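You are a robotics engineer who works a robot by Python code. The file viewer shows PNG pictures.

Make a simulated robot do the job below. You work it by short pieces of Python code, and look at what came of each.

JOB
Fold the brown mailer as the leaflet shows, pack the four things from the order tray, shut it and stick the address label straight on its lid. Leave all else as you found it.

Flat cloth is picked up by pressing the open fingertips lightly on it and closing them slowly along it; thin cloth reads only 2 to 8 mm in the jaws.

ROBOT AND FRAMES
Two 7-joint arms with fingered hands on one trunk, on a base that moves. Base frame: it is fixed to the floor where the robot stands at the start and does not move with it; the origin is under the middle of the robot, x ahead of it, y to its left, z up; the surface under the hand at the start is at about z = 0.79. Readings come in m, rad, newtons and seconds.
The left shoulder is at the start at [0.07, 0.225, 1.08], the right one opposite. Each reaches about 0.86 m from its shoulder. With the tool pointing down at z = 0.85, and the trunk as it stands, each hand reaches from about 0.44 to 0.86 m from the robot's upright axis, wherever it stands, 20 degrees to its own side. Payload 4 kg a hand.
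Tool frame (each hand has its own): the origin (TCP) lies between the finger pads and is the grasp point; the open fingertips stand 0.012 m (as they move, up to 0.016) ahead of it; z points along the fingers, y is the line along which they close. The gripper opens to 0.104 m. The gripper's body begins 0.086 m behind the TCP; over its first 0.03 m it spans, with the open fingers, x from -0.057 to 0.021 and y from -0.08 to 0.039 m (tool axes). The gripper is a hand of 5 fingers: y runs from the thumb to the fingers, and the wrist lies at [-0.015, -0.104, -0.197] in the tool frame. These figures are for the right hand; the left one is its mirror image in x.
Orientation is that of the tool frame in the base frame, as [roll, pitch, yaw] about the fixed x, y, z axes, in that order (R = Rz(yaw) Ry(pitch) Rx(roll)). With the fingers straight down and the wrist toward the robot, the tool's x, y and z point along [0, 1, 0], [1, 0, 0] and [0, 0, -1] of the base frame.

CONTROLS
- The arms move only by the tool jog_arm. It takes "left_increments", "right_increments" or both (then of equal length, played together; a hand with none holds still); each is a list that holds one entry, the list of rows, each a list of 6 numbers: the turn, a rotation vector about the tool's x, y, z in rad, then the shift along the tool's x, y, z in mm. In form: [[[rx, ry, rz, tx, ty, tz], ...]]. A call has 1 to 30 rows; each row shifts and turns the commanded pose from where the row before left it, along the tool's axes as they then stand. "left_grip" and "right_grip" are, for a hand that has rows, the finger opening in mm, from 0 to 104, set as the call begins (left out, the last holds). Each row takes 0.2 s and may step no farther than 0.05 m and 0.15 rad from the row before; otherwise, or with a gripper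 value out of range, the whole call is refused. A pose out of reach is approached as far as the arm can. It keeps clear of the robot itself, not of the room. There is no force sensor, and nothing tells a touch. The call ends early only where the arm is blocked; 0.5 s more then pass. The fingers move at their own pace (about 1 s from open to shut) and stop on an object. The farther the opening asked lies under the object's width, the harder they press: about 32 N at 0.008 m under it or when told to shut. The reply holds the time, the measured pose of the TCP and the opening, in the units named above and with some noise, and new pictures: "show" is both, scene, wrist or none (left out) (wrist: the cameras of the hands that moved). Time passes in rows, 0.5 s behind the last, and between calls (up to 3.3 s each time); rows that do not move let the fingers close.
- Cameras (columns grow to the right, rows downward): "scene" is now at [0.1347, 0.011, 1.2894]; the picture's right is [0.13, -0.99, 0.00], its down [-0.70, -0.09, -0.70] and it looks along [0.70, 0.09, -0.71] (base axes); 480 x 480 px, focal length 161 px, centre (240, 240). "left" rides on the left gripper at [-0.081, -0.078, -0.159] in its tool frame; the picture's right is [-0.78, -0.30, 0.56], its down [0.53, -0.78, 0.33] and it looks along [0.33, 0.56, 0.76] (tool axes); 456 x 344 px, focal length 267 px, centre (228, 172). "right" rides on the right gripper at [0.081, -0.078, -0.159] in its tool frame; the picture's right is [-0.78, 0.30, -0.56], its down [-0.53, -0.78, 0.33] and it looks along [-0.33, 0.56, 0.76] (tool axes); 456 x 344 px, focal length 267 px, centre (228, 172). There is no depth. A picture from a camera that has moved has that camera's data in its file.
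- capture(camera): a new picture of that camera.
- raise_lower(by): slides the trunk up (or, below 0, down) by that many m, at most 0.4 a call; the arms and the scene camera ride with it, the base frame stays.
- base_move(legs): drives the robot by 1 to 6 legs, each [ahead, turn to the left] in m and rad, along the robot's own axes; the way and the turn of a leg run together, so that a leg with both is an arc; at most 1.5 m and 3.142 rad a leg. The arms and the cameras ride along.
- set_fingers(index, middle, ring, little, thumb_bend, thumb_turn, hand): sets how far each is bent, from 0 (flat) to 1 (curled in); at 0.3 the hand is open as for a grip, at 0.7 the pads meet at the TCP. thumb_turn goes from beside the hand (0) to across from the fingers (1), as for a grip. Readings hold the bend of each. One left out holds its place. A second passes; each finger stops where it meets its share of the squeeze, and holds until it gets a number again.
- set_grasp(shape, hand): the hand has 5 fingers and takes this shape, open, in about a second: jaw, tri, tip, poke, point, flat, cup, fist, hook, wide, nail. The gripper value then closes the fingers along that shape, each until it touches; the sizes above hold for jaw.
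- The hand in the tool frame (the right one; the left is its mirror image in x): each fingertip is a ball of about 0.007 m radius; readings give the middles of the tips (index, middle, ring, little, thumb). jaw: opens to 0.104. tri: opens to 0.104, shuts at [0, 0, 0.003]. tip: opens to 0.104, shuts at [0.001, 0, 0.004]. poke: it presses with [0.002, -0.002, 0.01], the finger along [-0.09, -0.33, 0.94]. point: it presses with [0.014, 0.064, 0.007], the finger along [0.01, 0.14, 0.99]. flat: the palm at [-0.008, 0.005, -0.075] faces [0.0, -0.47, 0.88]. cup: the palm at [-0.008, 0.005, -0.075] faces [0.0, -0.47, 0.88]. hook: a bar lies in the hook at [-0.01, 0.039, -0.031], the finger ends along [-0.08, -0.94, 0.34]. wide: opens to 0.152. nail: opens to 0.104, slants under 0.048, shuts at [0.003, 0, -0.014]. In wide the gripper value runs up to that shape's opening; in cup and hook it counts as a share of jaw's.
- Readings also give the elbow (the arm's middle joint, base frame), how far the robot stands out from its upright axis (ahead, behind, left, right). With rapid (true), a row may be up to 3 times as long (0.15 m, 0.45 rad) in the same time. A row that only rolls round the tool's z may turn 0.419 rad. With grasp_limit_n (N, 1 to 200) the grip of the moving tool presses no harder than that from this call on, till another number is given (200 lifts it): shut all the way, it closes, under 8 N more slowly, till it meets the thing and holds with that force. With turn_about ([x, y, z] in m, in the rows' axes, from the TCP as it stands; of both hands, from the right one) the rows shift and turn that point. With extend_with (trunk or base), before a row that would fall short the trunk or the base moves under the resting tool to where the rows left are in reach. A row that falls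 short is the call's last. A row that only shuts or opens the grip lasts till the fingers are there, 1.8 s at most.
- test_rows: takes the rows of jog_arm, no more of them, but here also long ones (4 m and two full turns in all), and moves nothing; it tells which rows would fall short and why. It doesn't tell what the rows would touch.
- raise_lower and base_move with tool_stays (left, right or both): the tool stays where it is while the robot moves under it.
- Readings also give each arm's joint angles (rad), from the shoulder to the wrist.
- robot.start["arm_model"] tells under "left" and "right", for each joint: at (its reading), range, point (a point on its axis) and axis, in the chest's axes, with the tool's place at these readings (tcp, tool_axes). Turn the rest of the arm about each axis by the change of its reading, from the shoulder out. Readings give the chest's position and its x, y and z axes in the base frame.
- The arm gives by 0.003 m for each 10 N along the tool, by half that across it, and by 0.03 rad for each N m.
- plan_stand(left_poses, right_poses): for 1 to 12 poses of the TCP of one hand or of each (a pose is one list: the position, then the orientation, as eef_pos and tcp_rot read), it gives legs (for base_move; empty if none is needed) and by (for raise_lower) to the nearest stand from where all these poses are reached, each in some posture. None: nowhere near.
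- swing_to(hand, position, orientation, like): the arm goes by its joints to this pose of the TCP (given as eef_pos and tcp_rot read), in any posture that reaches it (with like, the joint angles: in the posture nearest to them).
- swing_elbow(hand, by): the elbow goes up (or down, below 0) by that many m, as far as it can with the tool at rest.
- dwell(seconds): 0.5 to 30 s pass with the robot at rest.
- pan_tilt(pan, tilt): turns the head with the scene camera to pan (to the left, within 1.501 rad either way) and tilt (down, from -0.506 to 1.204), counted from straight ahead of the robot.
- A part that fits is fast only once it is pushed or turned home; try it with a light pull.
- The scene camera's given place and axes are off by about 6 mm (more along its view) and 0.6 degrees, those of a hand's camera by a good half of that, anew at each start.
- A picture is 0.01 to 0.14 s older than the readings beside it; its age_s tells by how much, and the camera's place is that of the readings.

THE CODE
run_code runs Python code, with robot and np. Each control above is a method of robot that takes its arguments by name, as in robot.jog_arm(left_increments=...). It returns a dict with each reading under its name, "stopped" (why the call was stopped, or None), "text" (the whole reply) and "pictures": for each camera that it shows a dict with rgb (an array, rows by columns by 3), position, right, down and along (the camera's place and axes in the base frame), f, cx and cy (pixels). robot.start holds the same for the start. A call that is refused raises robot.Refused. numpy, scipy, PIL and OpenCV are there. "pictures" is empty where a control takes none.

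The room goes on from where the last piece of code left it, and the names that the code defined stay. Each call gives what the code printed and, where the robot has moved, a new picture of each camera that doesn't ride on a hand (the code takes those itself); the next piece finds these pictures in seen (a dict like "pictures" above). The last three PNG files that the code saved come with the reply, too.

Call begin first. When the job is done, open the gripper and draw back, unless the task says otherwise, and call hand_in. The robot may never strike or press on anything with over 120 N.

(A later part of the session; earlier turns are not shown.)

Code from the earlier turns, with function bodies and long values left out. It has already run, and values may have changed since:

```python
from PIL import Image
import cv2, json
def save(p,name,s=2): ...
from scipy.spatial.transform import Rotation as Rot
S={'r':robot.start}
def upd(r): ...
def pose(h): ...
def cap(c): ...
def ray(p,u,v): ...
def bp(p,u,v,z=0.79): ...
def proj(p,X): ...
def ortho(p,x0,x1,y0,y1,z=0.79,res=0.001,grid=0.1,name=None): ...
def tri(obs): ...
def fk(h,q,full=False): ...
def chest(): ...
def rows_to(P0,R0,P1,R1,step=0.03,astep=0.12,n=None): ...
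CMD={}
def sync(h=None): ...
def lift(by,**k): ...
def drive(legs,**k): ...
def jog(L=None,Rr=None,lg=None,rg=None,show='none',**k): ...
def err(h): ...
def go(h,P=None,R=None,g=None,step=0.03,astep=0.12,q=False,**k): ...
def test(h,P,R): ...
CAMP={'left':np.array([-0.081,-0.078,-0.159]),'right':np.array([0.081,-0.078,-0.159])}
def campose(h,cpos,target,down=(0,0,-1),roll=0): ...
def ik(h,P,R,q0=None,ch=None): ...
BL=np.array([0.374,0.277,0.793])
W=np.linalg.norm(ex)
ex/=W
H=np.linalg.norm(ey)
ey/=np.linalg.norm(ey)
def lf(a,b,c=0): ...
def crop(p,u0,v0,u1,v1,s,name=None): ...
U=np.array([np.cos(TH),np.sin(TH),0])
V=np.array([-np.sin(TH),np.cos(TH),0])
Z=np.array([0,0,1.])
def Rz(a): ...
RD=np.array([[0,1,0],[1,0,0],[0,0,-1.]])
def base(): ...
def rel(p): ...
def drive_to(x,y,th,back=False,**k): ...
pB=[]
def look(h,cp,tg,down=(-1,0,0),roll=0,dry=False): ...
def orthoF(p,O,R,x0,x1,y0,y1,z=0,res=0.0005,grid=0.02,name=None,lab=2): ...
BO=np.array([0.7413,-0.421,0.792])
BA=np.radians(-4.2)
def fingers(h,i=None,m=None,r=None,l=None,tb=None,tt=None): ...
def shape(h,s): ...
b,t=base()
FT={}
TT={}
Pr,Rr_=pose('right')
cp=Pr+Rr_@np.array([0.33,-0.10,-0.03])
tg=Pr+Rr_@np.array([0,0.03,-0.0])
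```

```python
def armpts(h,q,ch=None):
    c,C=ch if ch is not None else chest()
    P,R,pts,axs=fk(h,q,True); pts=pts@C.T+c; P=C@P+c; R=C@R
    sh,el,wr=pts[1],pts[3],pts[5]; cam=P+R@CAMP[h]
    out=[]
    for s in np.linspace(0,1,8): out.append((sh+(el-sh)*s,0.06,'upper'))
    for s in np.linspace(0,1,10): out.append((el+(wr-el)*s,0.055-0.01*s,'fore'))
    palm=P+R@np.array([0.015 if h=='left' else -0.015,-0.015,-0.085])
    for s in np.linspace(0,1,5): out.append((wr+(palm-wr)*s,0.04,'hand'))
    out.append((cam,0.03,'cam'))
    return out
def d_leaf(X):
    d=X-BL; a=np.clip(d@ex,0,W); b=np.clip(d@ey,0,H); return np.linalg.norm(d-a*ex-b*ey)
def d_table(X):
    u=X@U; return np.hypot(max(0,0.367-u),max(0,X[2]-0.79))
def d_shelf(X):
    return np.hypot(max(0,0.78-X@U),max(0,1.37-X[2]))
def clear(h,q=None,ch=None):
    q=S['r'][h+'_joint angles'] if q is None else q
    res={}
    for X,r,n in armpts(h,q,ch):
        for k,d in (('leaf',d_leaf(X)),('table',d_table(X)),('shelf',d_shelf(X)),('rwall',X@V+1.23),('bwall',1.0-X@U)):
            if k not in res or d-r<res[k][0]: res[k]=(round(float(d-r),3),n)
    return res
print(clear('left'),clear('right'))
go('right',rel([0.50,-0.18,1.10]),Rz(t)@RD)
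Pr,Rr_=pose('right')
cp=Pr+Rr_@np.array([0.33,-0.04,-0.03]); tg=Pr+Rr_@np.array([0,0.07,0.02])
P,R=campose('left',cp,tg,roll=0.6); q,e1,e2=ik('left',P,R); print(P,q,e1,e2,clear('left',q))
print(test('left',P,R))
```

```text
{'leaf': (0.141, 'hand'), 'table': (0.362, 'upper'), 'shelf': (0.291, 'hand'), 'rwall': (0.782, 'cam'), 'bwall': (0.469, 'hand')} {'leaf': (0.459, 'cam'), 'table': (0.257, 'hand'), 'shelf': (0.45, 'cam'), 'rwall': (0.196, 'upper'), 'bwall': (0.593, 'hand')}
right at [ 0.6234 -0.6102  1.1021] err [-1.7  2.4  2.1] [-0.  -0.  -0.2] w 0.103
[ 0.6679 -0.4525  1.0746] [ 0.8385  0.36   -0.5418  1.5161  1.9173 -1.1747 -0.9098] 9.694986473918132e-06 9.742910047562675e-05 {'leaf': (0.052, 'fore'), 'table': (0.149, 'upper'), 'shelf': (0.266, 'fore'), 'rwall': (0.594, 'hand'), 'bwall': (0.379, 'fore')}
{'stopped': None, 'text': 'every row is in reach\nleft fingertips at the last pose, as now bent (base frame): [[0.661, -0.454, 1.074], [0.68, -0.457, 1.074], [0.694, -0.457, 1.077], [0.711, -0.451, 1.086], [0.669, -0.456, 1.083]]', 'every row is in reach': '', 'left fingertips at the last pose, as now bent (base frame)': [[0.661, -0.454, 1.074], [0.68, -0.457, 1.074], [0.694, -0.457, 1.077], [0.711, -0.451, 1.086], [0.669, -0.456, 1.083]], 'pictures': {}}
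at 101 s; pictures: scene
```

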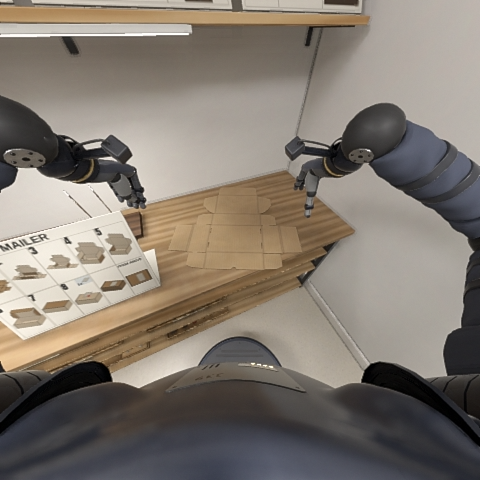

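```python
def gosafe(h,P,R,n=3,lim=0.03,**k):
    P0,R0=CMD[h]; rv=Rot.from_matrix(R0.T@R).as_rotvec()
    for i in range(1,n+1):
        r=go(h,P0+(np.array(P)-P0)*i/n,R0@Rot.from_rotvec(rv*i/n).as_matrix(),q=i<n,**k)
        c=clear(h); m=min(v[0] for v in c.values())
        if m<lim or r.get('stopped'): print('HALT',c); return False
    return True
go('right',rel([0.50,-0.22,1.14]),Rz(t)@RD)
Pr,Rr_=pose('right')
cp=Pr+Rr_@np.array([0.33,-0.04,-0.03]); tg=Pr+Rr_@np.array([0,0.07,0.02])
P,R=campose('left',cp,tg,roll=0.6)
gosafe('left',P,R,4); print(clear('left'))
ims=[]; HP={}
def prof(name):
    upd(robot.dwell(seconds=1.0)); p=cap('left'); Pr,Rr_=pose('right'); HP[name]=(p,Pr,Rr_,np.array(S['r']['right_fingertips']))
    Rp=Rr_@np.array([[0,0,1],[0,1,0],[-1,0,0.]])  # image up = -z tool, left = +y tool
    im=orthoF(p,Pr,Rp,-0.03,0.22,-0.13,0.12,z=0.0,res=0.0005); cv2.putText(im,name,(40,40),0,0.8,(255,0,0),2); return im
ims.append(prof('jaw open'))
go('right',g=0); ims.append(prof('jaw shut'))
shape('right','flat'); ims.append(prof('flat'))
shape('right','point'); ims.append(prof('point'))
shape('right','poke'); ims.append(prof('poke'))
shape('right','nail'); go('right',g=30); ims.append(prof('nail30'))
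Image.fromarray(np.vstack([np.hstack(ims[:3]),np.hstack(ims[3:])])).save('a.png')
```

```text
right at [ 0.6244 -0.6531  1.1412] err [ 1.5 -0.5  1.2] [ 0.1 -0.  -0.2] w 0.103
left at [ 0.6682 -0.4944  1.1147] err [-0.7  1.   0.9] [ 0.  -0.1 -0.2] w 0.0
{'leaf': (0.061, 'fore'), 'table': (0.219, 'upper'), 'shelf': (0.248, 'fore'), 'rwall': (0.555, 'hand'), 'bwall': (0.393, 'fore')}
right at [ 0.6234 -0.6517  1.1402] err [0.5 0.9 0.2] [-0.  -0.  -0.2] w 0.0218
right at [ 0.6234 -0.6516  1.1402] err [0.5 1.  0.2] [-0.  -0.  -0.2] w 0.0308
at 125 s; pictures: scene, a.png
```

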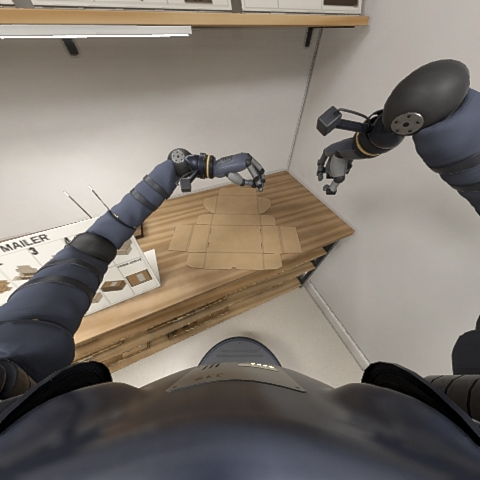

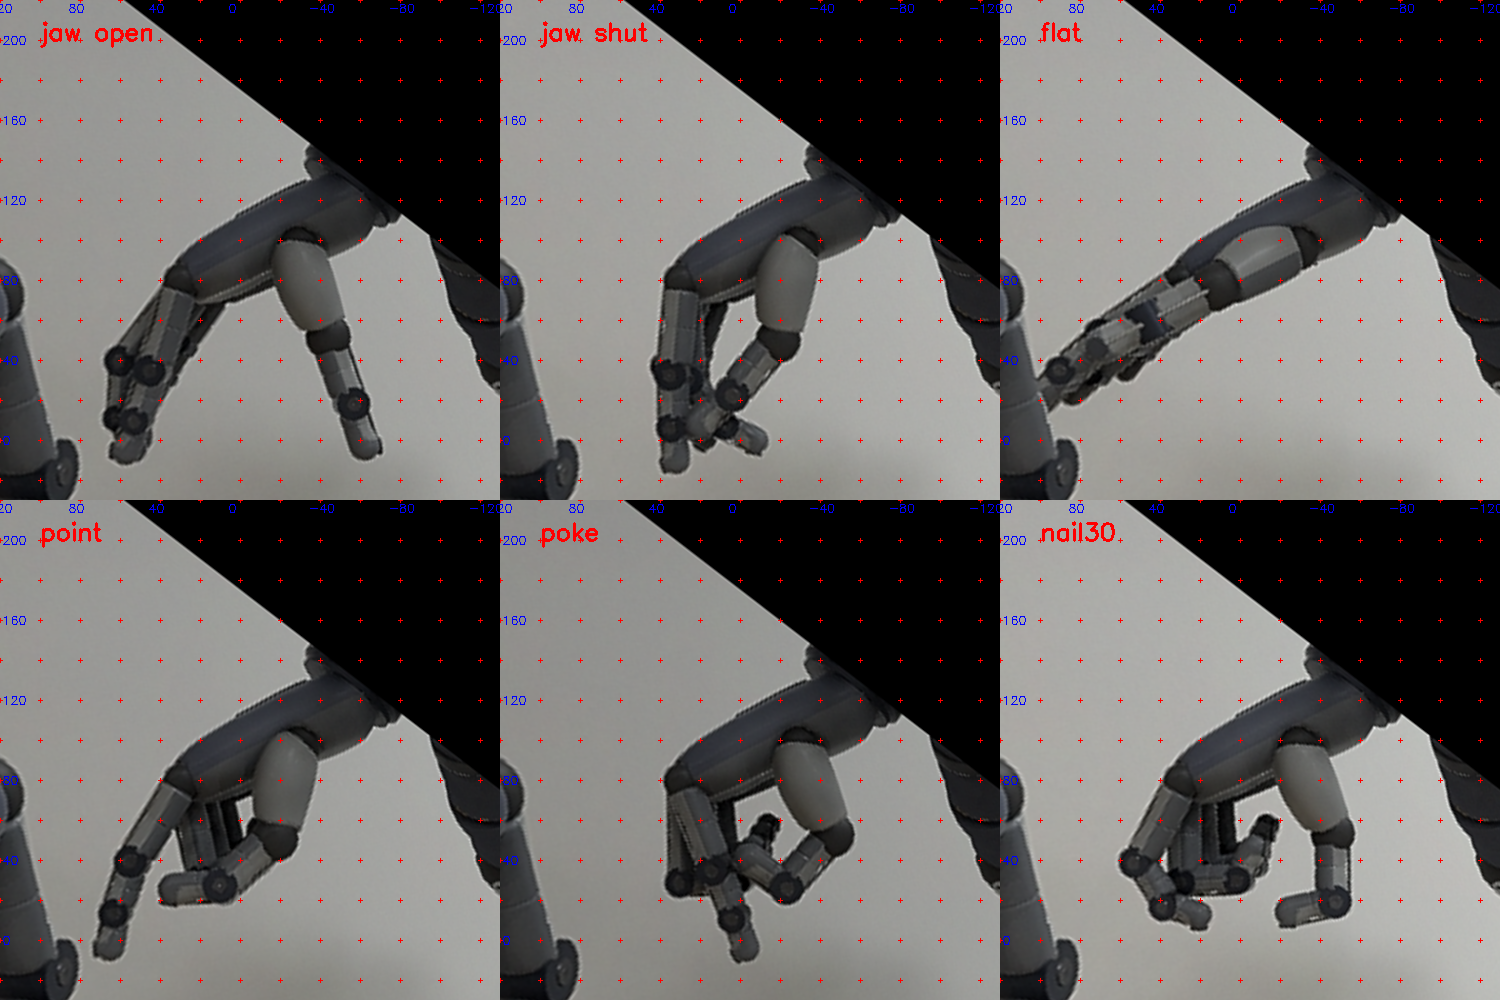

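```python
shape('right','jaw')
b,t=base()
gosafe('left',np.array([0.62,-0.36,1.10]),Rz(-0.6)@RD,3,g=90)
go('right',rel([0.46,-0.30,1.12]),Rz(t)@RD)
lift(-0.06)
def tips(h):
    P,R=pose(h); return np.array(S['r'][h+'_fingertips'])@R.T+P
gosafe('left',BO+[0,0.0,0.06],Rz(-0.6)@RD,3); print(clear('left'))
for z in [0.825,0.815,0.811,0.808,0.805,0.802,0.799]:
    go('left',[BO[0],BO[1],z],q=True); print(z,err('left'),tips('left')[:,2],S['r']['left_bend'],S['r']['left_gripper_width'])
```

```text
left at [ 0.62   -0.3592  1.1024] err [-0.   0.8  2.4] [-0.1 -0.2  0.2] w 0.0916
right at [ 0.5791 -0.7277  1.1206] err [0.3 2.6 0.6] [-0.  -0.  -0.2] w 0.0987
left at [ 0.7402 -0.4198  0.8498] err [-1.1  1.2 -2.2] [0.1 0.2 0. ] w 0.0916
{'leaf': (0.052, 'upper'), 'table': (0.105, 'hand'), 'shelf': (0.37, 'upper'), 'rwall': (0.564, 'hand'), 'bwall': (0.406, 'hand')}
0.825 (array([-0.6,  3.1, -1.4]), array([0.1, 0.2, 0. ])) [0.8188 0.8187 0.8238 0.8405 0.8203] [0.35, 0.35, 0.35, 0.36, 0.35, 0.98] 0.0916
0.815 (array([ 0.1,  1.8, -0.8]), array([0.1, 0.2, 0. ])) [0.8094 0.8093 0.8144 0.8311 0.8109] [0.35, 0.35, 0.35, 0.36, 0.35, 0.98] 0.0916
0.811 (array([-0.6,  2.3,  1.8]), array([0.1, 0.2, 0. ])) [0.808  0.8079 0.813  0.8297 0.8095] [0.35, 0.35, 0.35, 0.36, 0.35, 0.98] 0.0916
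0.808 (array([-0.9,  2.5, -1.8]), array([0.1, 0.2, 0. ])) [0.8014 0.8013 0.8064 0.8231 0.8029] [0.35, 0.35, 0.35, 0.36, 0.35, 0.98] 0.0916
0.805 (array([-0.1,  2.3,  0.2]), array([0.1, 0.1, 0. ])) [0.8005 0.8004 0.8055 0.8222 0.8018] [0.35, 0.35, 0.35, 0.36, 0.35, 0.98] 0.0913
0.802 (array([1.1, 1.3, 2.1]), array([-0.4, -0.5,  0. ])) [0.8001 0.8    0.8051 0.8218 0.8   ] [0.35, 0.36, 0.35, 0.36, 0.35, 0.98] 0.0908
0.799 (array([0.8, 1. , 4.9]), array([-0.3, -0.9,  0. ])) [0.8001 0.8011 0.8052 0.822  0.7996] [0.35, 0.36, 0.35, 0.36, 0.35, 0.98] 0.0905
at 141 s; pictures: scene
```

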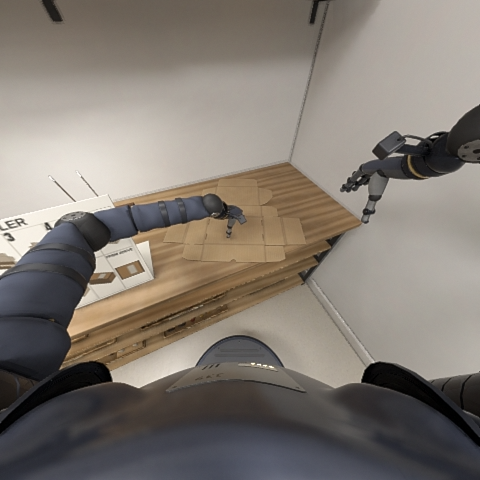

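```python
TH=np.radians(20.4); U=np.array([np.cos(TH),np.sin(TH),0]); V=np.array([-np.sin(TH),np.cos(TH),0])
def uv(u,v,z): return u*U+v*V+z*Z
tgt=uv(0.452,-0.70,0.800)
go('left',tgt,Rz(TH-BA)@CMD['left'][1],step=0.008,astep=0.03); print(clear('left'),tips('left'))
BO=np.array([tgt[0],tgt[1],0.793]); BA=TH
# blank model (mm)
def mir(pl_): return [(x,-y) for x,y in pl_]
def mirx(pl_): return [(-x,y) for x,y in pl_]
ear=[(85,126),(85,200),(88,203),(146,203),(158,180),(162,126)]
wing=[(167,118),(170,132),(180,150),(205,174),(234,192),(291,192),(317,118)]
side=[(-83,128),(-83,211),(83,211),(83,128)]; strip=[(-79,211),(-79,218),(79,218),(79,211)]; inner=[(-79,218),(-76,301),(76,301),(79,218)]
PAN={'base':(None,None,None,[(-82,-128),(-82,128),(82,128),(82,-128)]),
'F':('base',(-82,0),(0,1),[(-82,-126),(-82,126),(-165.5,126),(-165.5,-126)]),
'B':('base',(82,0),(0,-1),[(82,-126),(82,126),(165.5,126),(165.5,-126)]),
'FL':('F',(0,126),(1,0),mirx(ear)),'FR':('F',(0,-126),(-1,0),mir(mirx(ear))),
'BL':('B',(0,126),(1,0),ear),'BR':('B',(0,-126),(-1,0),mir(ear)),
'L':('base',(0,128),(1,0),side),'R':('base',(0,-128),(-1,0),mir(side)),
'L1':('L',(0,211),(1,0),strip),'R1':('R',(0,-211),(-1,0),mir(strip)),
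'L2':('L1',(0,218),(1,0),inner),'R2':('R1',(0,-218),(-1,0),mir(inner)),
'lid':('B',(165.5,0),(0,-1),[(165.5,-118),(165.5,118),(326,118),(326,-118)]),
'WL':('lid',(0,118),(1,0),wing),'WR':('lid',(0,-118),(-1,0),mir(wing)),
'T':('lid',(326,0),(0,-1),[(326,-113),(326,113),(386,113),(399,107),(404,94),(404,-94),(399,-107),(386,-113)])}
ANG={k:0. for k in PAN}
def ptf(k,ang):
    par,pt,ax,_=PAN[k]
    if par is None: return np.eye(3),np.zeros(3)
    R0,t0=ptf(par,ang); p=np.array([*pt,0.]); Ri=Rot.from_rotvec(np.array([*ax,0.])*np.radians(ang[k])).as_matrix()
    return R0@Ri,R0@(p-Ri@p)+t0
def BW(p,O=None,A=None):  # box mm -> world
    O=BO if O is None else O; A=BA if A is None else A
    return np.asarray(p,float)/1000@Rz(A).T+O
def WB(p): return (np.asarray(p)-BO)@Rz(BA)*1000
def ppt(k,xy,ang=None):
    R,t=ptf(k,ANG if ang is None else ang); xy=np.atleast_2d(np.array(xy,float))
    if xy.shape[1]==2: xy=np.c_[xy,np.zeros(len(xy))]
    return xy@R.T+t
def overlay(p,name=None,s=2.5,box=None,ang=None,keys=None):
    u0,v0,u1,v1=box or (0,0,p['rgb'].shape[1],p['rgb'].shape[0])
    im=np.array(crop(p,u0,v0,u1,v1,s))
    for k in (keys or PAN):
        X=BW(ppt(k,PAN[k][3],ang))
        if (((X-p['position'])@p['along'])<0.02).any(): continue
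        q=(proj(p,X)-[u0,v0])*s
        cv2.polylines(im,[np.round(q*4).astype(np.int32)],True,(0,255,255),1,cv2.LINE_AA,2)
    if name: Image.fromarray(im).save(name)
    return im
upd(robot.pan_tilt(pan=-0.1,tilt=0.8))
overlay(cap('left'),'a.png'); overlay(cap('scene'),'b.png',s=4,box=(120,120,400,360));
```

```text
left at [ 0.6716 -0.4953  0.8044] err [3.9 3.2 4.4] [ 0.1 -0.2 -0. ] w 0.0896
{'leaf': (0.057, 'upper'), 'table': (0.06, 'hand'), 'shelf': (0.421, 'upper'), 'rwall': (0.472, 'cam'), 'bwall': (0.499, 'upper')} [[ 0.7201 -0.5095  0.7989]
 [ 0.7248 -0.4933  0.8023]
 [ 0.7282 -0.478   0.805 ]
 [ 0.7301 -0.4619  0.8218]
 [ 0.6258 -0.4826  0.8009]]
at 146 s; pictures: scene, a.png, b.png
```

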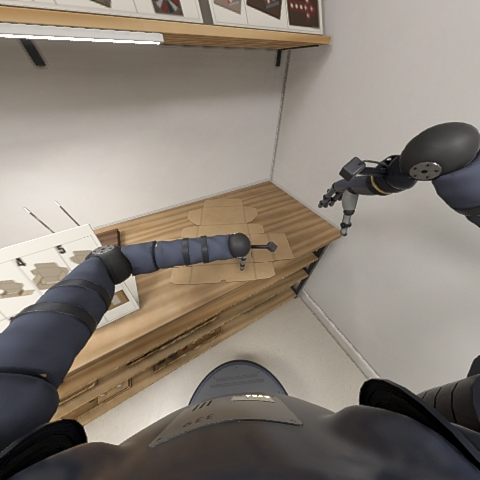

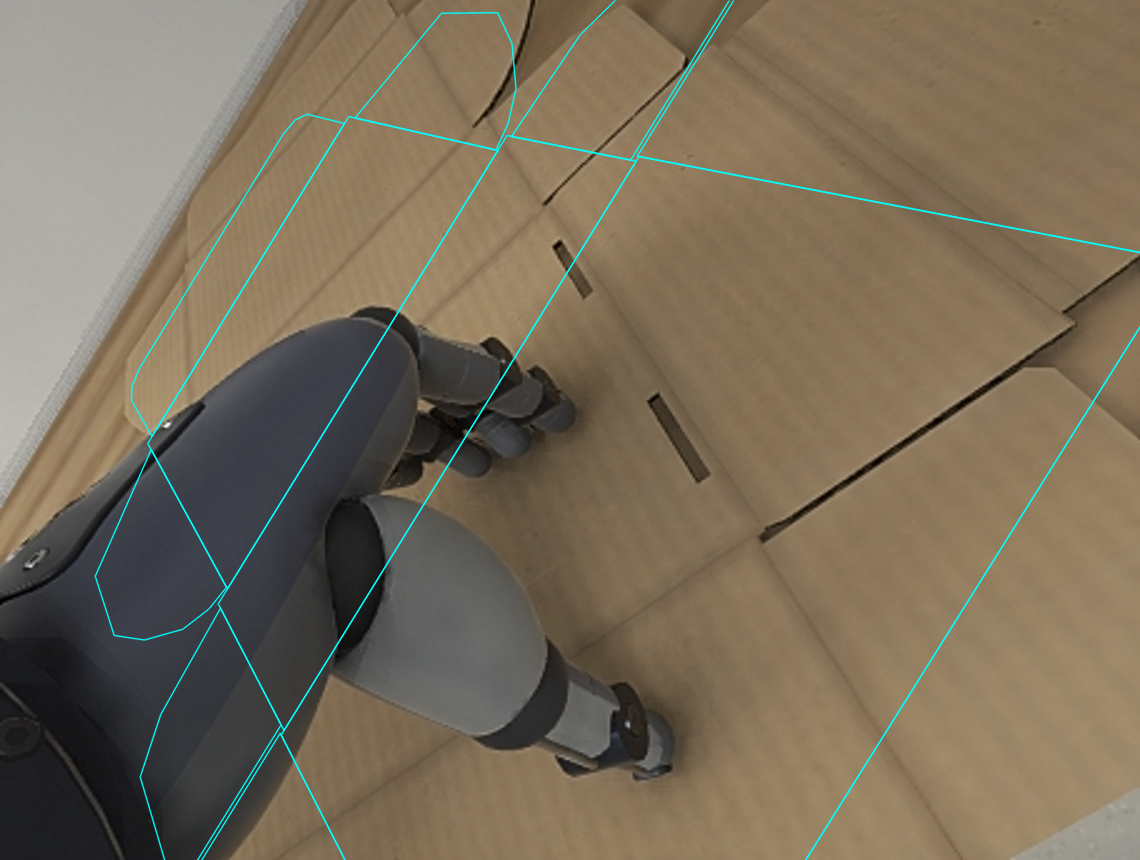

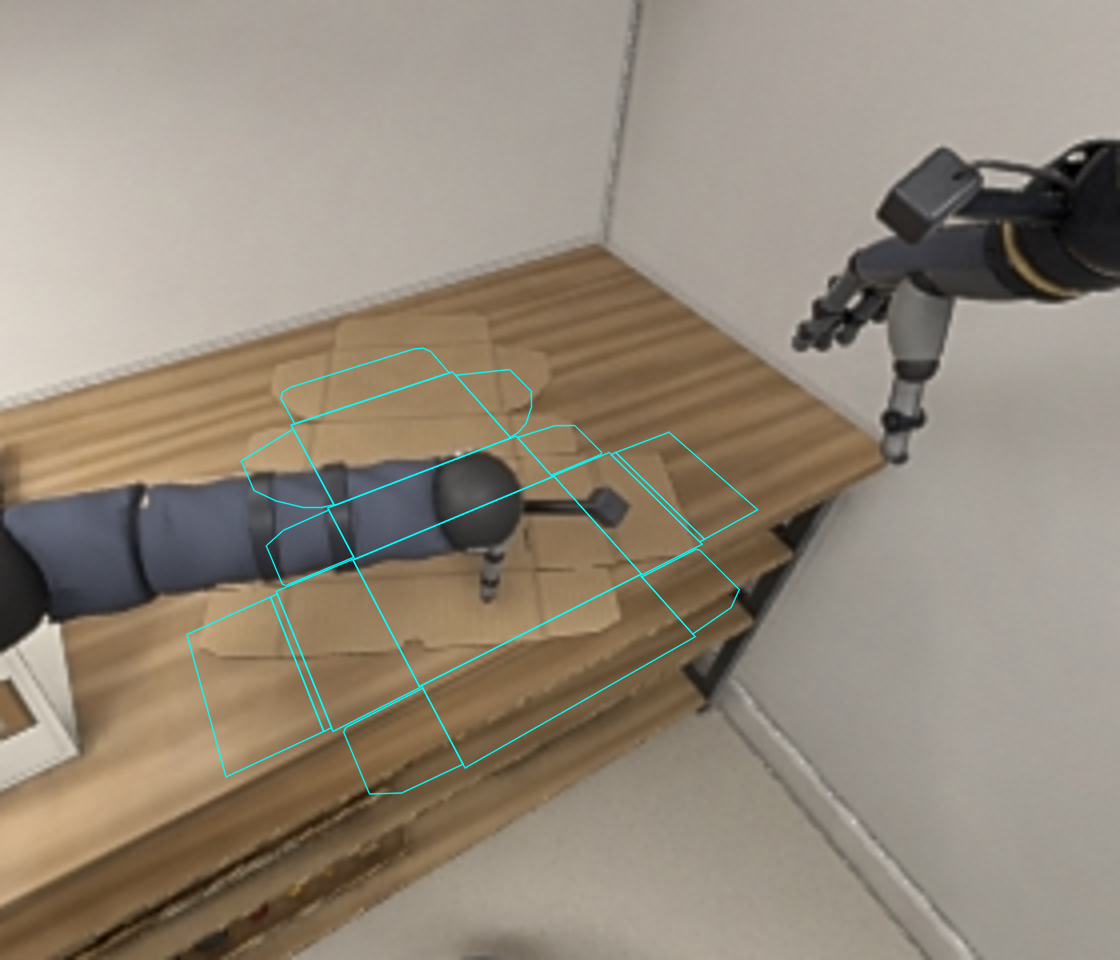

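```python
BO=np.array([0.7413,-0.421,0.793]); BA=np.radians(-4.2)
go('left',CMD['left'][0]+[0,0,0.05])
p=look('left',[0.60,-0.42,1.15],[0.68,-0.50,0.79],roll=0.0)
overlay(p,'a.png'); print(clear('left'))
```

```text
left at [ 0.6656 -0.496   0.8481] err [-2.1  2.5 -1.9] [-0.  -0.1  0. ] w 0.0905
left at [ 0.6078 -0.4639  0.9591] err [ 1.7  0.8 -1.5] [ 0.2 -0.1 -0. ] w 0.0909
{'leaf': (0.041, 'upper'), 'table': (0.163, 'upper'), 'shelf': (0.393, 'cam'), 'rwall': (0.595, 'cam'), 'bwall': (0.495, 'upper')}
at 150 s; pictures: scene, a.png
```

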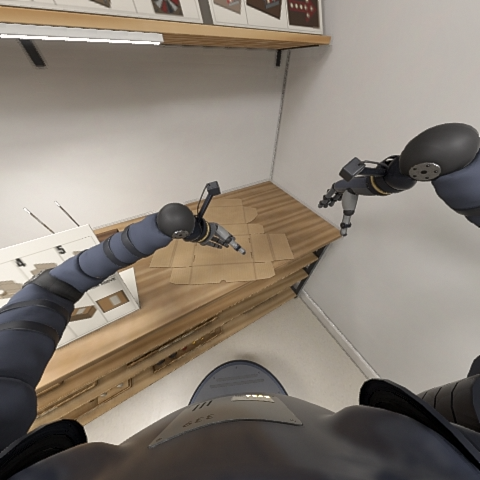

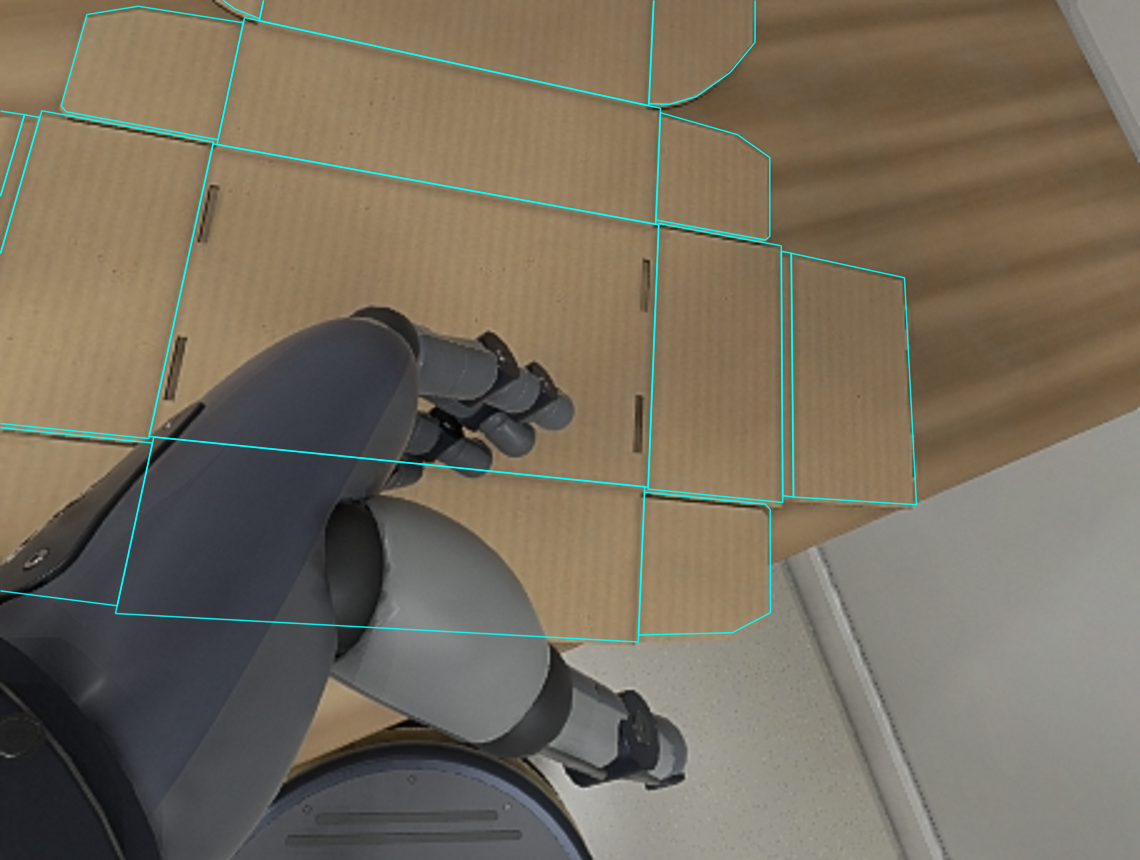

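```python
e1=bp(p,570/2.5,648/2.5,0.791); e2=bp(p,1140/2.5,410/2.5,0.791); e3=bp(p,290/2.5,760/2.5,0.791)
print(WB(e1),WB(e2),WB(e3),e1@U,e2@U,e3@U)
def Ry(a): return Rot.from_rotvec([0,a,0]).as_matrix()
def Rx(a): return Rot.from_rotvec([a,0,0]).as_matrix()
def RT(yaw=0,pitch=0,roll=0,A=None):
    """tool orientation in box frame: yaw deg (left +), pitch deg (+ swings tips forward/up), roll deg about heading (+ lifts left side)"""
    A=BA if A is None else A
    return Rz(A+np.radians(yaw))@Rx(np.radians(roll))@Ry(-np.radians(pitch))@RD
def eul(R): return list(map(float,Rot.from_matrix(R).as_euler('xyz')))
r=shape('right','flat'); upd(robot.dwell(seconds=1.0)); FLAT=np.array(S['r']['right_fingertips']); print(FLAT*1000)
Rr1=RT(10,20); Pr1=BW([-160,-128,-15])-Rr1@FLAT[0]
Rr2=RT(10,5); Pr2=BW([-58,-80,50])-Rr2@FLAT[0]
Rl1=RT(-30); Pl1=BW([30,10,8])
print(robot.plan_stand(left_poses=[list(map(float,Pl1))+eul(Rl1)],right_poses=[list(map(float,Pr1))+eul(Rr1),list(map(float,Pr2))+eul(Rr2)]))
for bx,by,bt in [(0.135,-0.406,-0.05),(0.07,-0.42,0),(0.07,-0.42,-0.2),(0.05,-0.36,-0.2)]:
    ch=(np.array([bx,by,1.12]),Rz(bt))
    for h,P,R in (('left',Pl1,Rl1),('right',Pr1,Rr1),('right',Pr2,Rr2)):
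        q,a,b_=ik(h,P,R,ch=ch); print(bx,by,bt,h,q.round(2),round(a,3),round(b_,3),min(clear(h,q,ch).items(),key=lambda x:x[1][0]))
```

```text
[-170.8043  -89.7142   -2.    ] [   7.517  -487.0511   -2.    ] [-226.9963   40.5124   -2.    ] 0.3554105510090718 0.3521430116561534 0.3585296019085779
[[ 11.9  96.1 -25. ]
 [-10.7 105.6 -19.3]
 [-32.7  97.3 -23.4]
 [-53.8  73.2 -32.7]
 [ 39.4  56.1 -46.3]]
{'stopped': None, 'text': 'legs: [[0.0, -1.571], [0.075, 0.0], [0.0, 1.571]]\nby: 0.0', 'legs': [[0.0, -1.571], [0.075, 0.0], [0.0, 1.571]], 'by': 0.0, 'pictures': {}}
0.135 -0.406 -0.05 left [ 1.23  0.4  -1.43  1.39  0.95 -0.94  0.53] 0.0 0.0 ('leaf', (0.034, 'fore'))
0.135 -0.406 -0.05 right [ 0.51  0.92 -1.59  2.34 -0.51 -1.32  1.58] 0.0 0.0 ('table', (0.105, 'hand'))
0.135 -0.406 -0.05 right [ 0.95  0.72 -1.36  2.25  0.37 -1.48  1.29] 0.0 0.0 ('table', (0.066, 'hand'))
0.07 -0.42 0 left [ 1.23  0.19 -1.29  0.96  1.08 -0.9   0.16] 0.0 0.0 ('table', (0.056, 'hand'))
0.07 -0.42 0 right [ 0.58  0.88 -1.49  2.23 -0.36 -1.26  1.55] 0.0 0.0 ('table', (0.105, 'hand'))
0.07 -0.42 0 right [ 1.    0.69 -1.33  2.06  0.44 -1.39  1.24] 0.0 0.0 ('table', (0.066, 'hand'))
0.07 -0.42 -0.2 left [ 1.2   0.55 -1.31  1.26  1.04 -0.91  0.36] 0.0 0.0 ('table', (0.056, 'hand'))
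0.07 -0.42 -0.2 right [ 0.63  0.68 -1.48  2.12 -0.27 -1.17  1.37] 0.0 0.0 ('table', (0.106, 'hand'))
0.07 -0.42 -0.2 right [ 1.07  0.43 -1.39  1.89  0.47 -1.34  1.14] 0.0 0.0 ('table', (0.066, 'hand'))
0.05 -0.36 -0.2 left [ 1.23  0.35 -1.31  1.03  1.03 -0.9   0.33] 0.0 0.0 ('table', (0.056, 'hand'))
0.05 -0.36 -0.2 right [ 0.58  0.82 -1.33  2.09 -0.2  -0.98  1.3 ] 0.0 0.0 ('table', (0.106, 'hand'))
0.05 -0.36 -0.2 right [ 1.06  0.56 -1.33  1.86  0.54 -1.22  1.02] 0.0 0.0 ('table', (0.066, 'hand'))
at 151 s; pictures: scene
```

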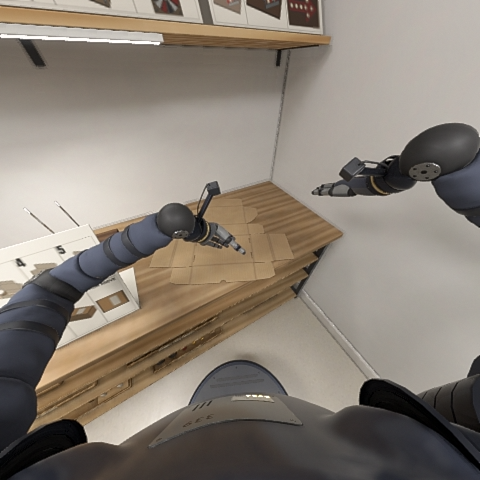

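```python
go('left',BW([0,-20,160]),RT(-30),g=30)
drive([[-0.065,0],[0,-0.12]])
gosafe('left',BW([30,0,40]),RT(-30),2); print(clear('left'))
go('left',BW([30,0,9]),step=0.01); print(WB(tips('left')))
def tipgo(h,tipw,R=None,off=None,**k):
    R=CMD[h][1] if R is None else R
    return go(h,np.array(tipw)-R@off,R,**k)
Rr1=RT(5,22)
P=BW([-215,-150,60])-Rr1@FLAT[0]
print(test('right',P,Rr1)['text'])
gosafe('right',P,Rr1,3); print(clear('right'))
tipgo('right',BW([-190,-142,-16]),Rr1,FLAT[0]); print(WB(tips('right')))
upd(robot.dwell(seconds=0.5))
overlay(cap('right'),'a.png'); overlay(cap('left'),'b.png');
```

```text
left at [ 0.7397 -0.4403  0.9525] err [-0.1  0.6 -0.5] [ 0.2 -0.1  0. ] w 0.0285
base [0.0706, -0.3994, -0.173]
left at [ 0.7714 -0.4228  0.8335] err [0.2 0.4 0.5] [0.1 0.2 0.2] w 0.0286
{'leaf': (0.077, 'fore'), 'table': (0.089, 'hand'), 'shelf': (0.377, 'fore'), 'rwall': (0.545, 'hand'), 'bwall': (0.381, 'hand')}
left at [ 0.7721 -0.4253  0.805 ] err [ 0.9 -2.1  3. ] [-0.1  0.   0.1] w 0.0286
[[ 46.9695 -18.4594   8.3193]
 [ 55.3646  -3.4461   8.302 ]
 [ 64.3648  10.4157  11.1861]
 [ 73.2265  23.4452  23.3711]
 [ 10.656    9.6708   8.8861]]
right hand would fall short: row 2, 3, 4 (row 2: joint 4 at its end (1 is at the shoulder); short by 0.042 m and 0.052 rad; another posture of the arm reaches the last pose; with extend_with the robot looks for a place from which the rows are in reach)
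right fingertips at the last pose, as now bent (base frame): [[0.515, -0.556, 0.853], [0.527, -0.578, 0.852], [0.517, -0.601, 0.853], [0.493, -0.623, 0.854], [0.469, -0.528, 0.859]]
right at [ 0.4632 -0.691   0.9545] err [  26.9 -123.1  160.7] [ 0.9 13.8 -6.3] w 0.0959
{'leaf': (0.546, 'cam'), 'table': (0.281, 'hand'), 'shelf': (0.663, 'hand'), 'rwall': (0.216, 'upper'), 'bwall': (0.799, 'hand')}
right at [ 0.469  -0.6871  0.8746] err [   7.2 -125.4  156.8] [ 1.  13.8 -6.4] w 0.0959
[[-160.2414 -276.0352  120.0854]
 [-150.6064 -298.8576  115.6352]
 [-159.9632 -320.6458  118.36  ]
 [-183.1705 -342.8301  128.0846]
 [-202.8648 -246.1545  136.6903]]
at 165 s; pictures: scene, a.png, b.png
```

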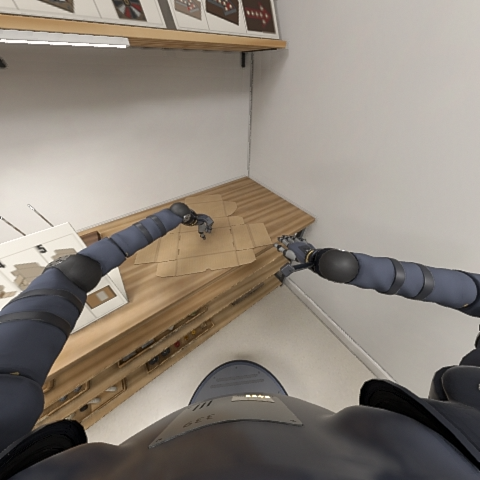

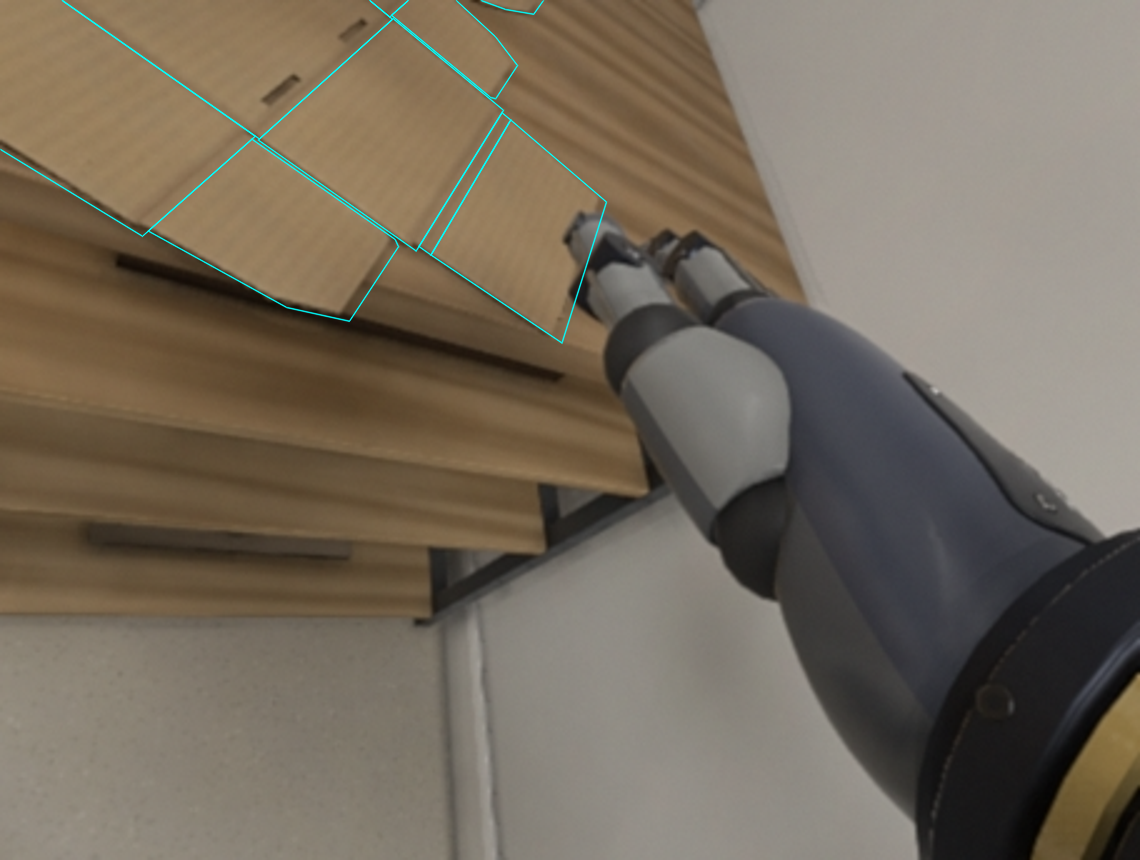

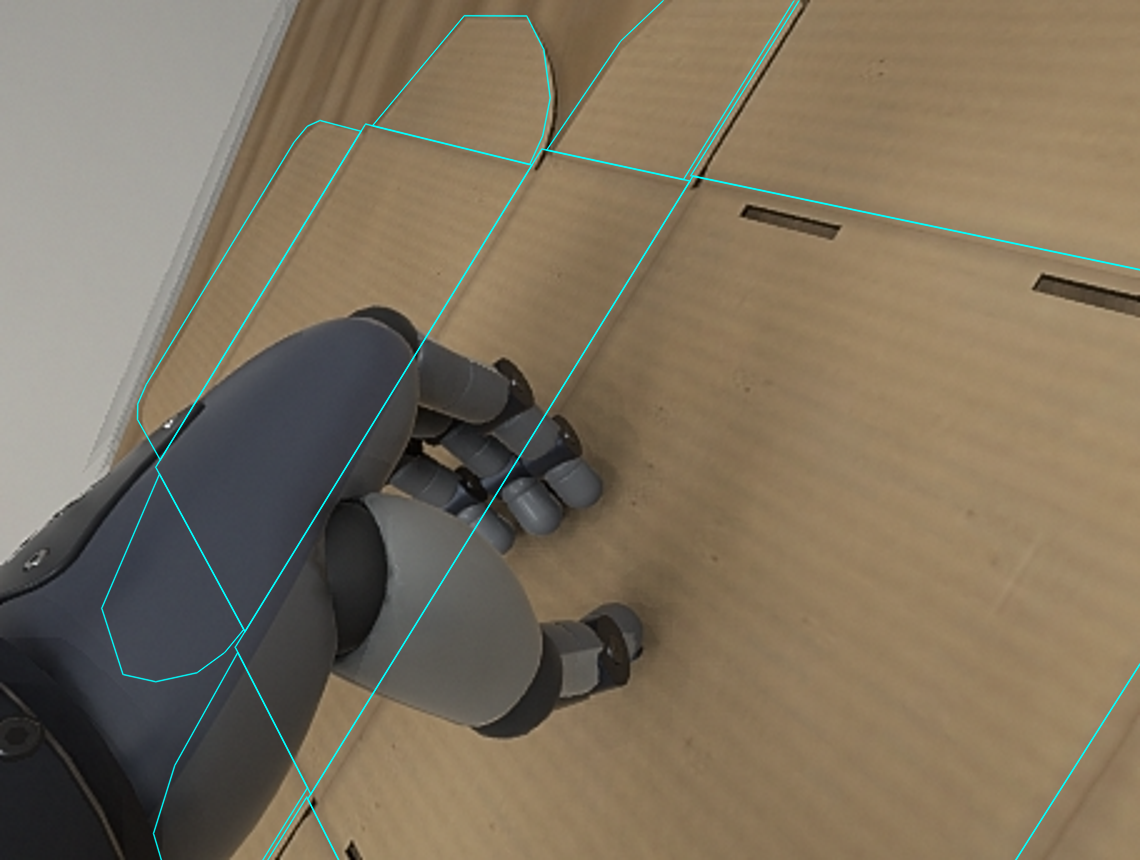

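```python
class Short(Exception): pass
def jog(L=None,Rr=None,lg=None,rg=None,show='none',check=True,tol=0.025,**k):
    n=max(len(L or []),len(Rr or [])); out=None
    for i in range(0,n,30):
        kk={}
        if L: kk['left_increments']=[[list(map(float,x)) for x in L[i:i+30]]]
        if Rr: kk['right_increments']=[[list(map(float,x)) for x in Rr[i:i+30]]]
        if check:
            tx=robot.test_rows(**kk)['text']
            if 'fall short' in tx: raise Short(tx.split('\n')[0])
        if lg is not None and L: kk['left_grip']=float(lg)
        if rg is not None and Rr: kk['right_grip']=float(rg)
        out=upd(robot.jog_arm(show=show,**kk,**k))
        extra=[l for l in out['text'].split('\n') if l.split(':')[0] not in S0KEYS]
        if extra: print('NOTE',extra)
        bad=bool(out.get('stopped'))
        for h,rows in (('left',L),('right',Rr)):
            if rows:
                P,R=CMD[h]; P=P.copy()
                for x in rows[i:i+30]:
                    P=P+R@np.array(x[3:])/1000; R=R@Rot.from_rotvec(x[:3]).as_matrix()
                CMD[h]=(P,R)
                if np.linalg.norm(pose(h)[0]-P)>tol: bad=True; print('off',h,err(h))
        if bad:
            for h,rows in (('left',L),('right',Rr)):
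                if rows: sync(h)
            raise Short('stopped/short')
    return out
S0KEYS=set(robot.start.keys())
sync('right')
print(S['r']['right_joint angles'])
print(test('right',BW([-190,-200,30])-Rr1@FLAT[0],Rr1)['text'])
print(test('right',BW([-190,-142,-16])-Rr1@FLAT[0],Rr1)['text'])
```

```text
[0.946, 1.183, -1.248, 2.44, 0.487, -1.267, 1.26]
every row is in reach
right fingertips at the last pose, as now bent (base frame): [[0.537, -0.605, 0.824], [0.549, -0.628, 0.822], [0.539, -0.65, 0.823], [0.515, -0.673, 0.827], [0.491, -0.578, 0.829]]
every row is in reach
right fingertips at the last pose, as now bent (base frame): [[0.541, -0.548, 0.778], [0.553, -0.57, 0.776], [0.543, -0.592, 0.777], [0.519, -0.615, 0.781], [0.495, -0.52, 0.784]]
at 165 s; pictures: scene
```

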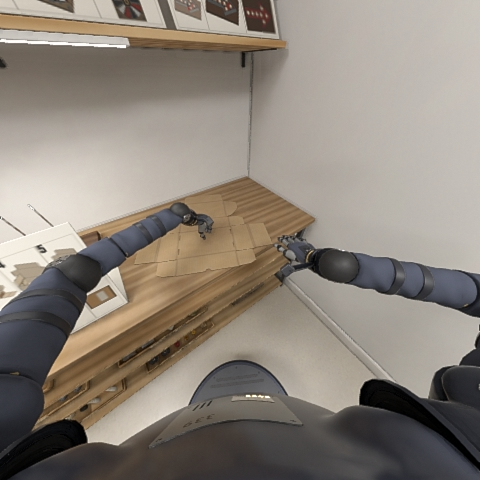

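```python
go('left',BW([30,0,7]),step=0.01); print(WB(tips('left')))
tipgo('right',BW([-190,-200,30]),Rr1,FLAT[0])
tipgo('right',BW([-190,-145,-16]),Rr1,FLAT[0]); upd(robot.dwell(seconds=0.5)); print(WB(tips('right')))
def marks(im,p,pts,s=2.5,box=None,col=(255,0,0),r=0.007):
    u0,v0=(box or (0,0))[:2]
    for X in pts:
        d=(X-p['position'])@p['along']
        if d<0.02: continue
        q=(proj(p,X)-[u0,v0])*s; cv2.circle(im,tuple(np.round(q).astype(int)),max(1,int(r*p['f']/d*s)),col,1,cv2.LINE_AA)
    return im
LAST={}
def show(c,name,s=2.5,box=None,ov=True,tp=True,p=None):
    p=cap(c) if p is None else p; LAST[c]=p
    im=overlay(p,None,s,box) if ov else np.array(crop(p,*(box or (0,0,p['rgb'].shape[1],p['rgb'].shape[0])),s))
    if tp: marks(im,p,np.vstack([tips('left'),tips('right')]),s,box)
    if name: Image.fromarray(im).save(name)
    return im
show('right','a.png');
```

```text
NOTE ["left joints allow a turn about the tool's z of: [0.873, -1.571]"]
left at [ 0.7721 -0.4252  0.8047] err [ 0.9 -2.   4.7] [-0.1 -0.   0.1] w 0.0318
[[ 46.9653 -18.3615   8.0413]
 [ 55.7573  -3.4609   7.9244]
 [ 64.3582  10.5151  10.9088]
 [ 73.2093  23.5506  23.0949]
 [ 10.7622   9.359    8.3634]]
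NOTE ["right joints allow a turn about the tool's z of: [1.745, -1.396]"]
right at [ 0.4585 -0.6181  0.7651] err [0.9 1.5 1.3] [ 0.  -0.4  0.1] w 0.0959
NOTE ["right joints allow a turn about the tool's z of: [1.92, -1.745]"]
right at [ 0.4618 -0.5642  0.7205] err [0.2 0.5 2.7] [ 0.  -0.3  0.1] w 0.0959
[[-190.2137 -144.5132  -12.8735]
 [-177.3059 -166.0566  -14.5382]
 [-184.5604 -188.7868  -13.8978]
 [-206.8224 -213.5515   -9.848 ]
 [-238.6533 -119.7981   -7.5724]]
at 169 s; pictures: scene, a.png
```

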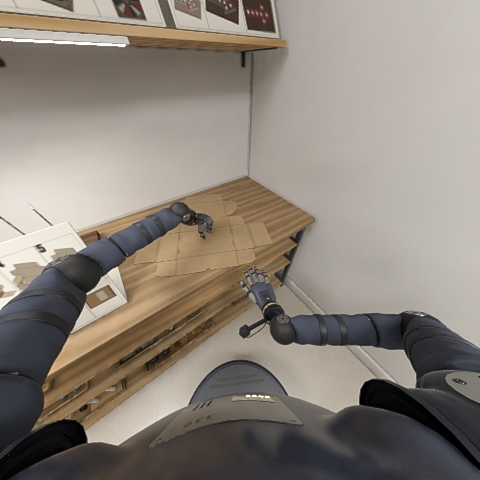

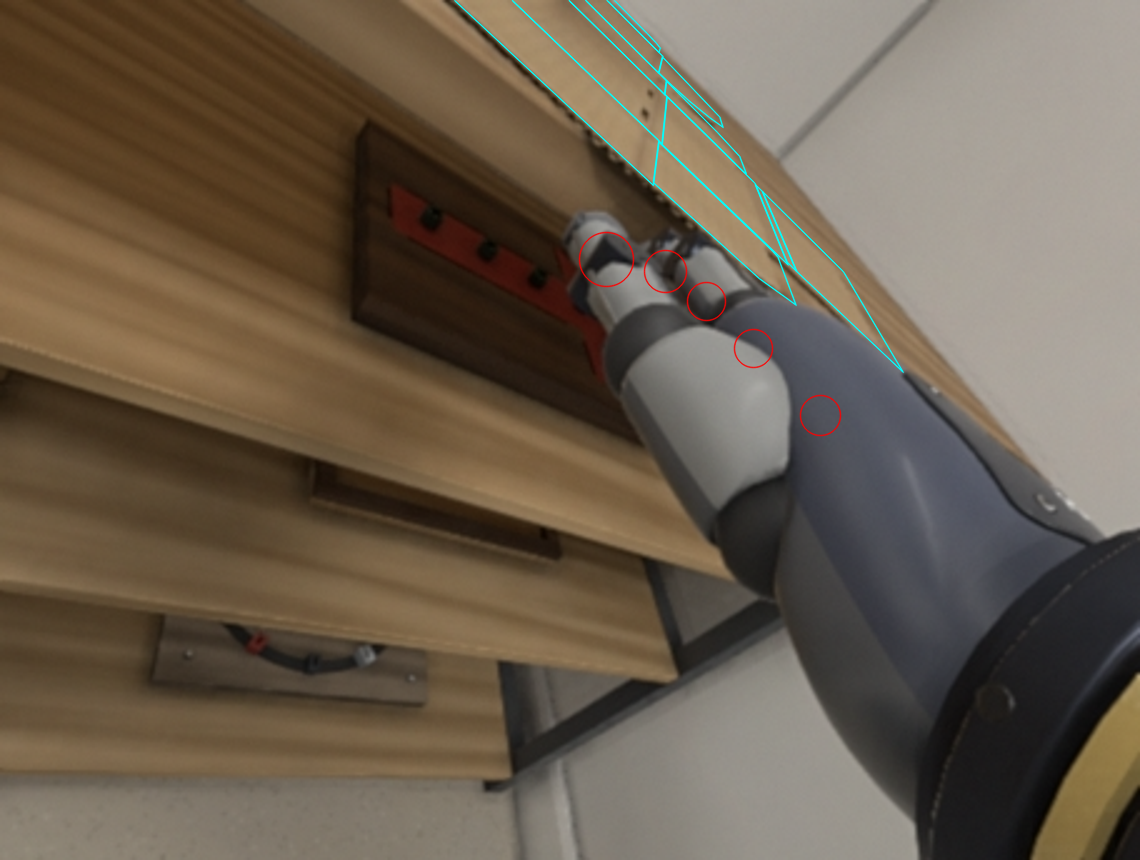

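```python
S0KEYS|={"left joints allow a turn about the tool's z of","right joints allow a turn about the tool's z of"}
tipgo('right',BW([-161,-140,-18]),Rr1,FLAT[0],step=0.01); print(WB(tips('right')))
tipgo('right',BW([-159,-138,12]),Rr1,FLAT[0],step=0.005); upd(robot.dwell(seconds=0.5)); print(WB(tips('right')))
show('right','a.png'); show('scene','b.png',s=5,box=(120,160,320,340));
```

```text
right at [ 0.4902 -0.5595  0.7181] err [-0.7  2.3  2.3] [ 0.  -0.4  0.1] w 0.0959
[[-162.3604 -137.6567  -15.1148]
 [-149.7017 -159.9249  -16.7796]
 [-156.7051 -181.9301  -16.1357]
 [-178.9751 -206.6955  -12.1347]
 [-210.8105 -112.9425   -9.9059]]
right at [ 0.4918 -0.5599  0.7463] err [-1.3  0.1  0.5] [0.1 0.1 0. ] w 0.0
[[-160.3622 -137.3217   10.6936]
 [-145.5608 -158.4004   12.9357]
 [-154.2903 -182.4637   11.6489]
 [-176.5269 -207.2346   15.7994]
 [-208.3434 -113.4849   18.4078]]
at 172 s; pictures: scene, a.png, b.png
```

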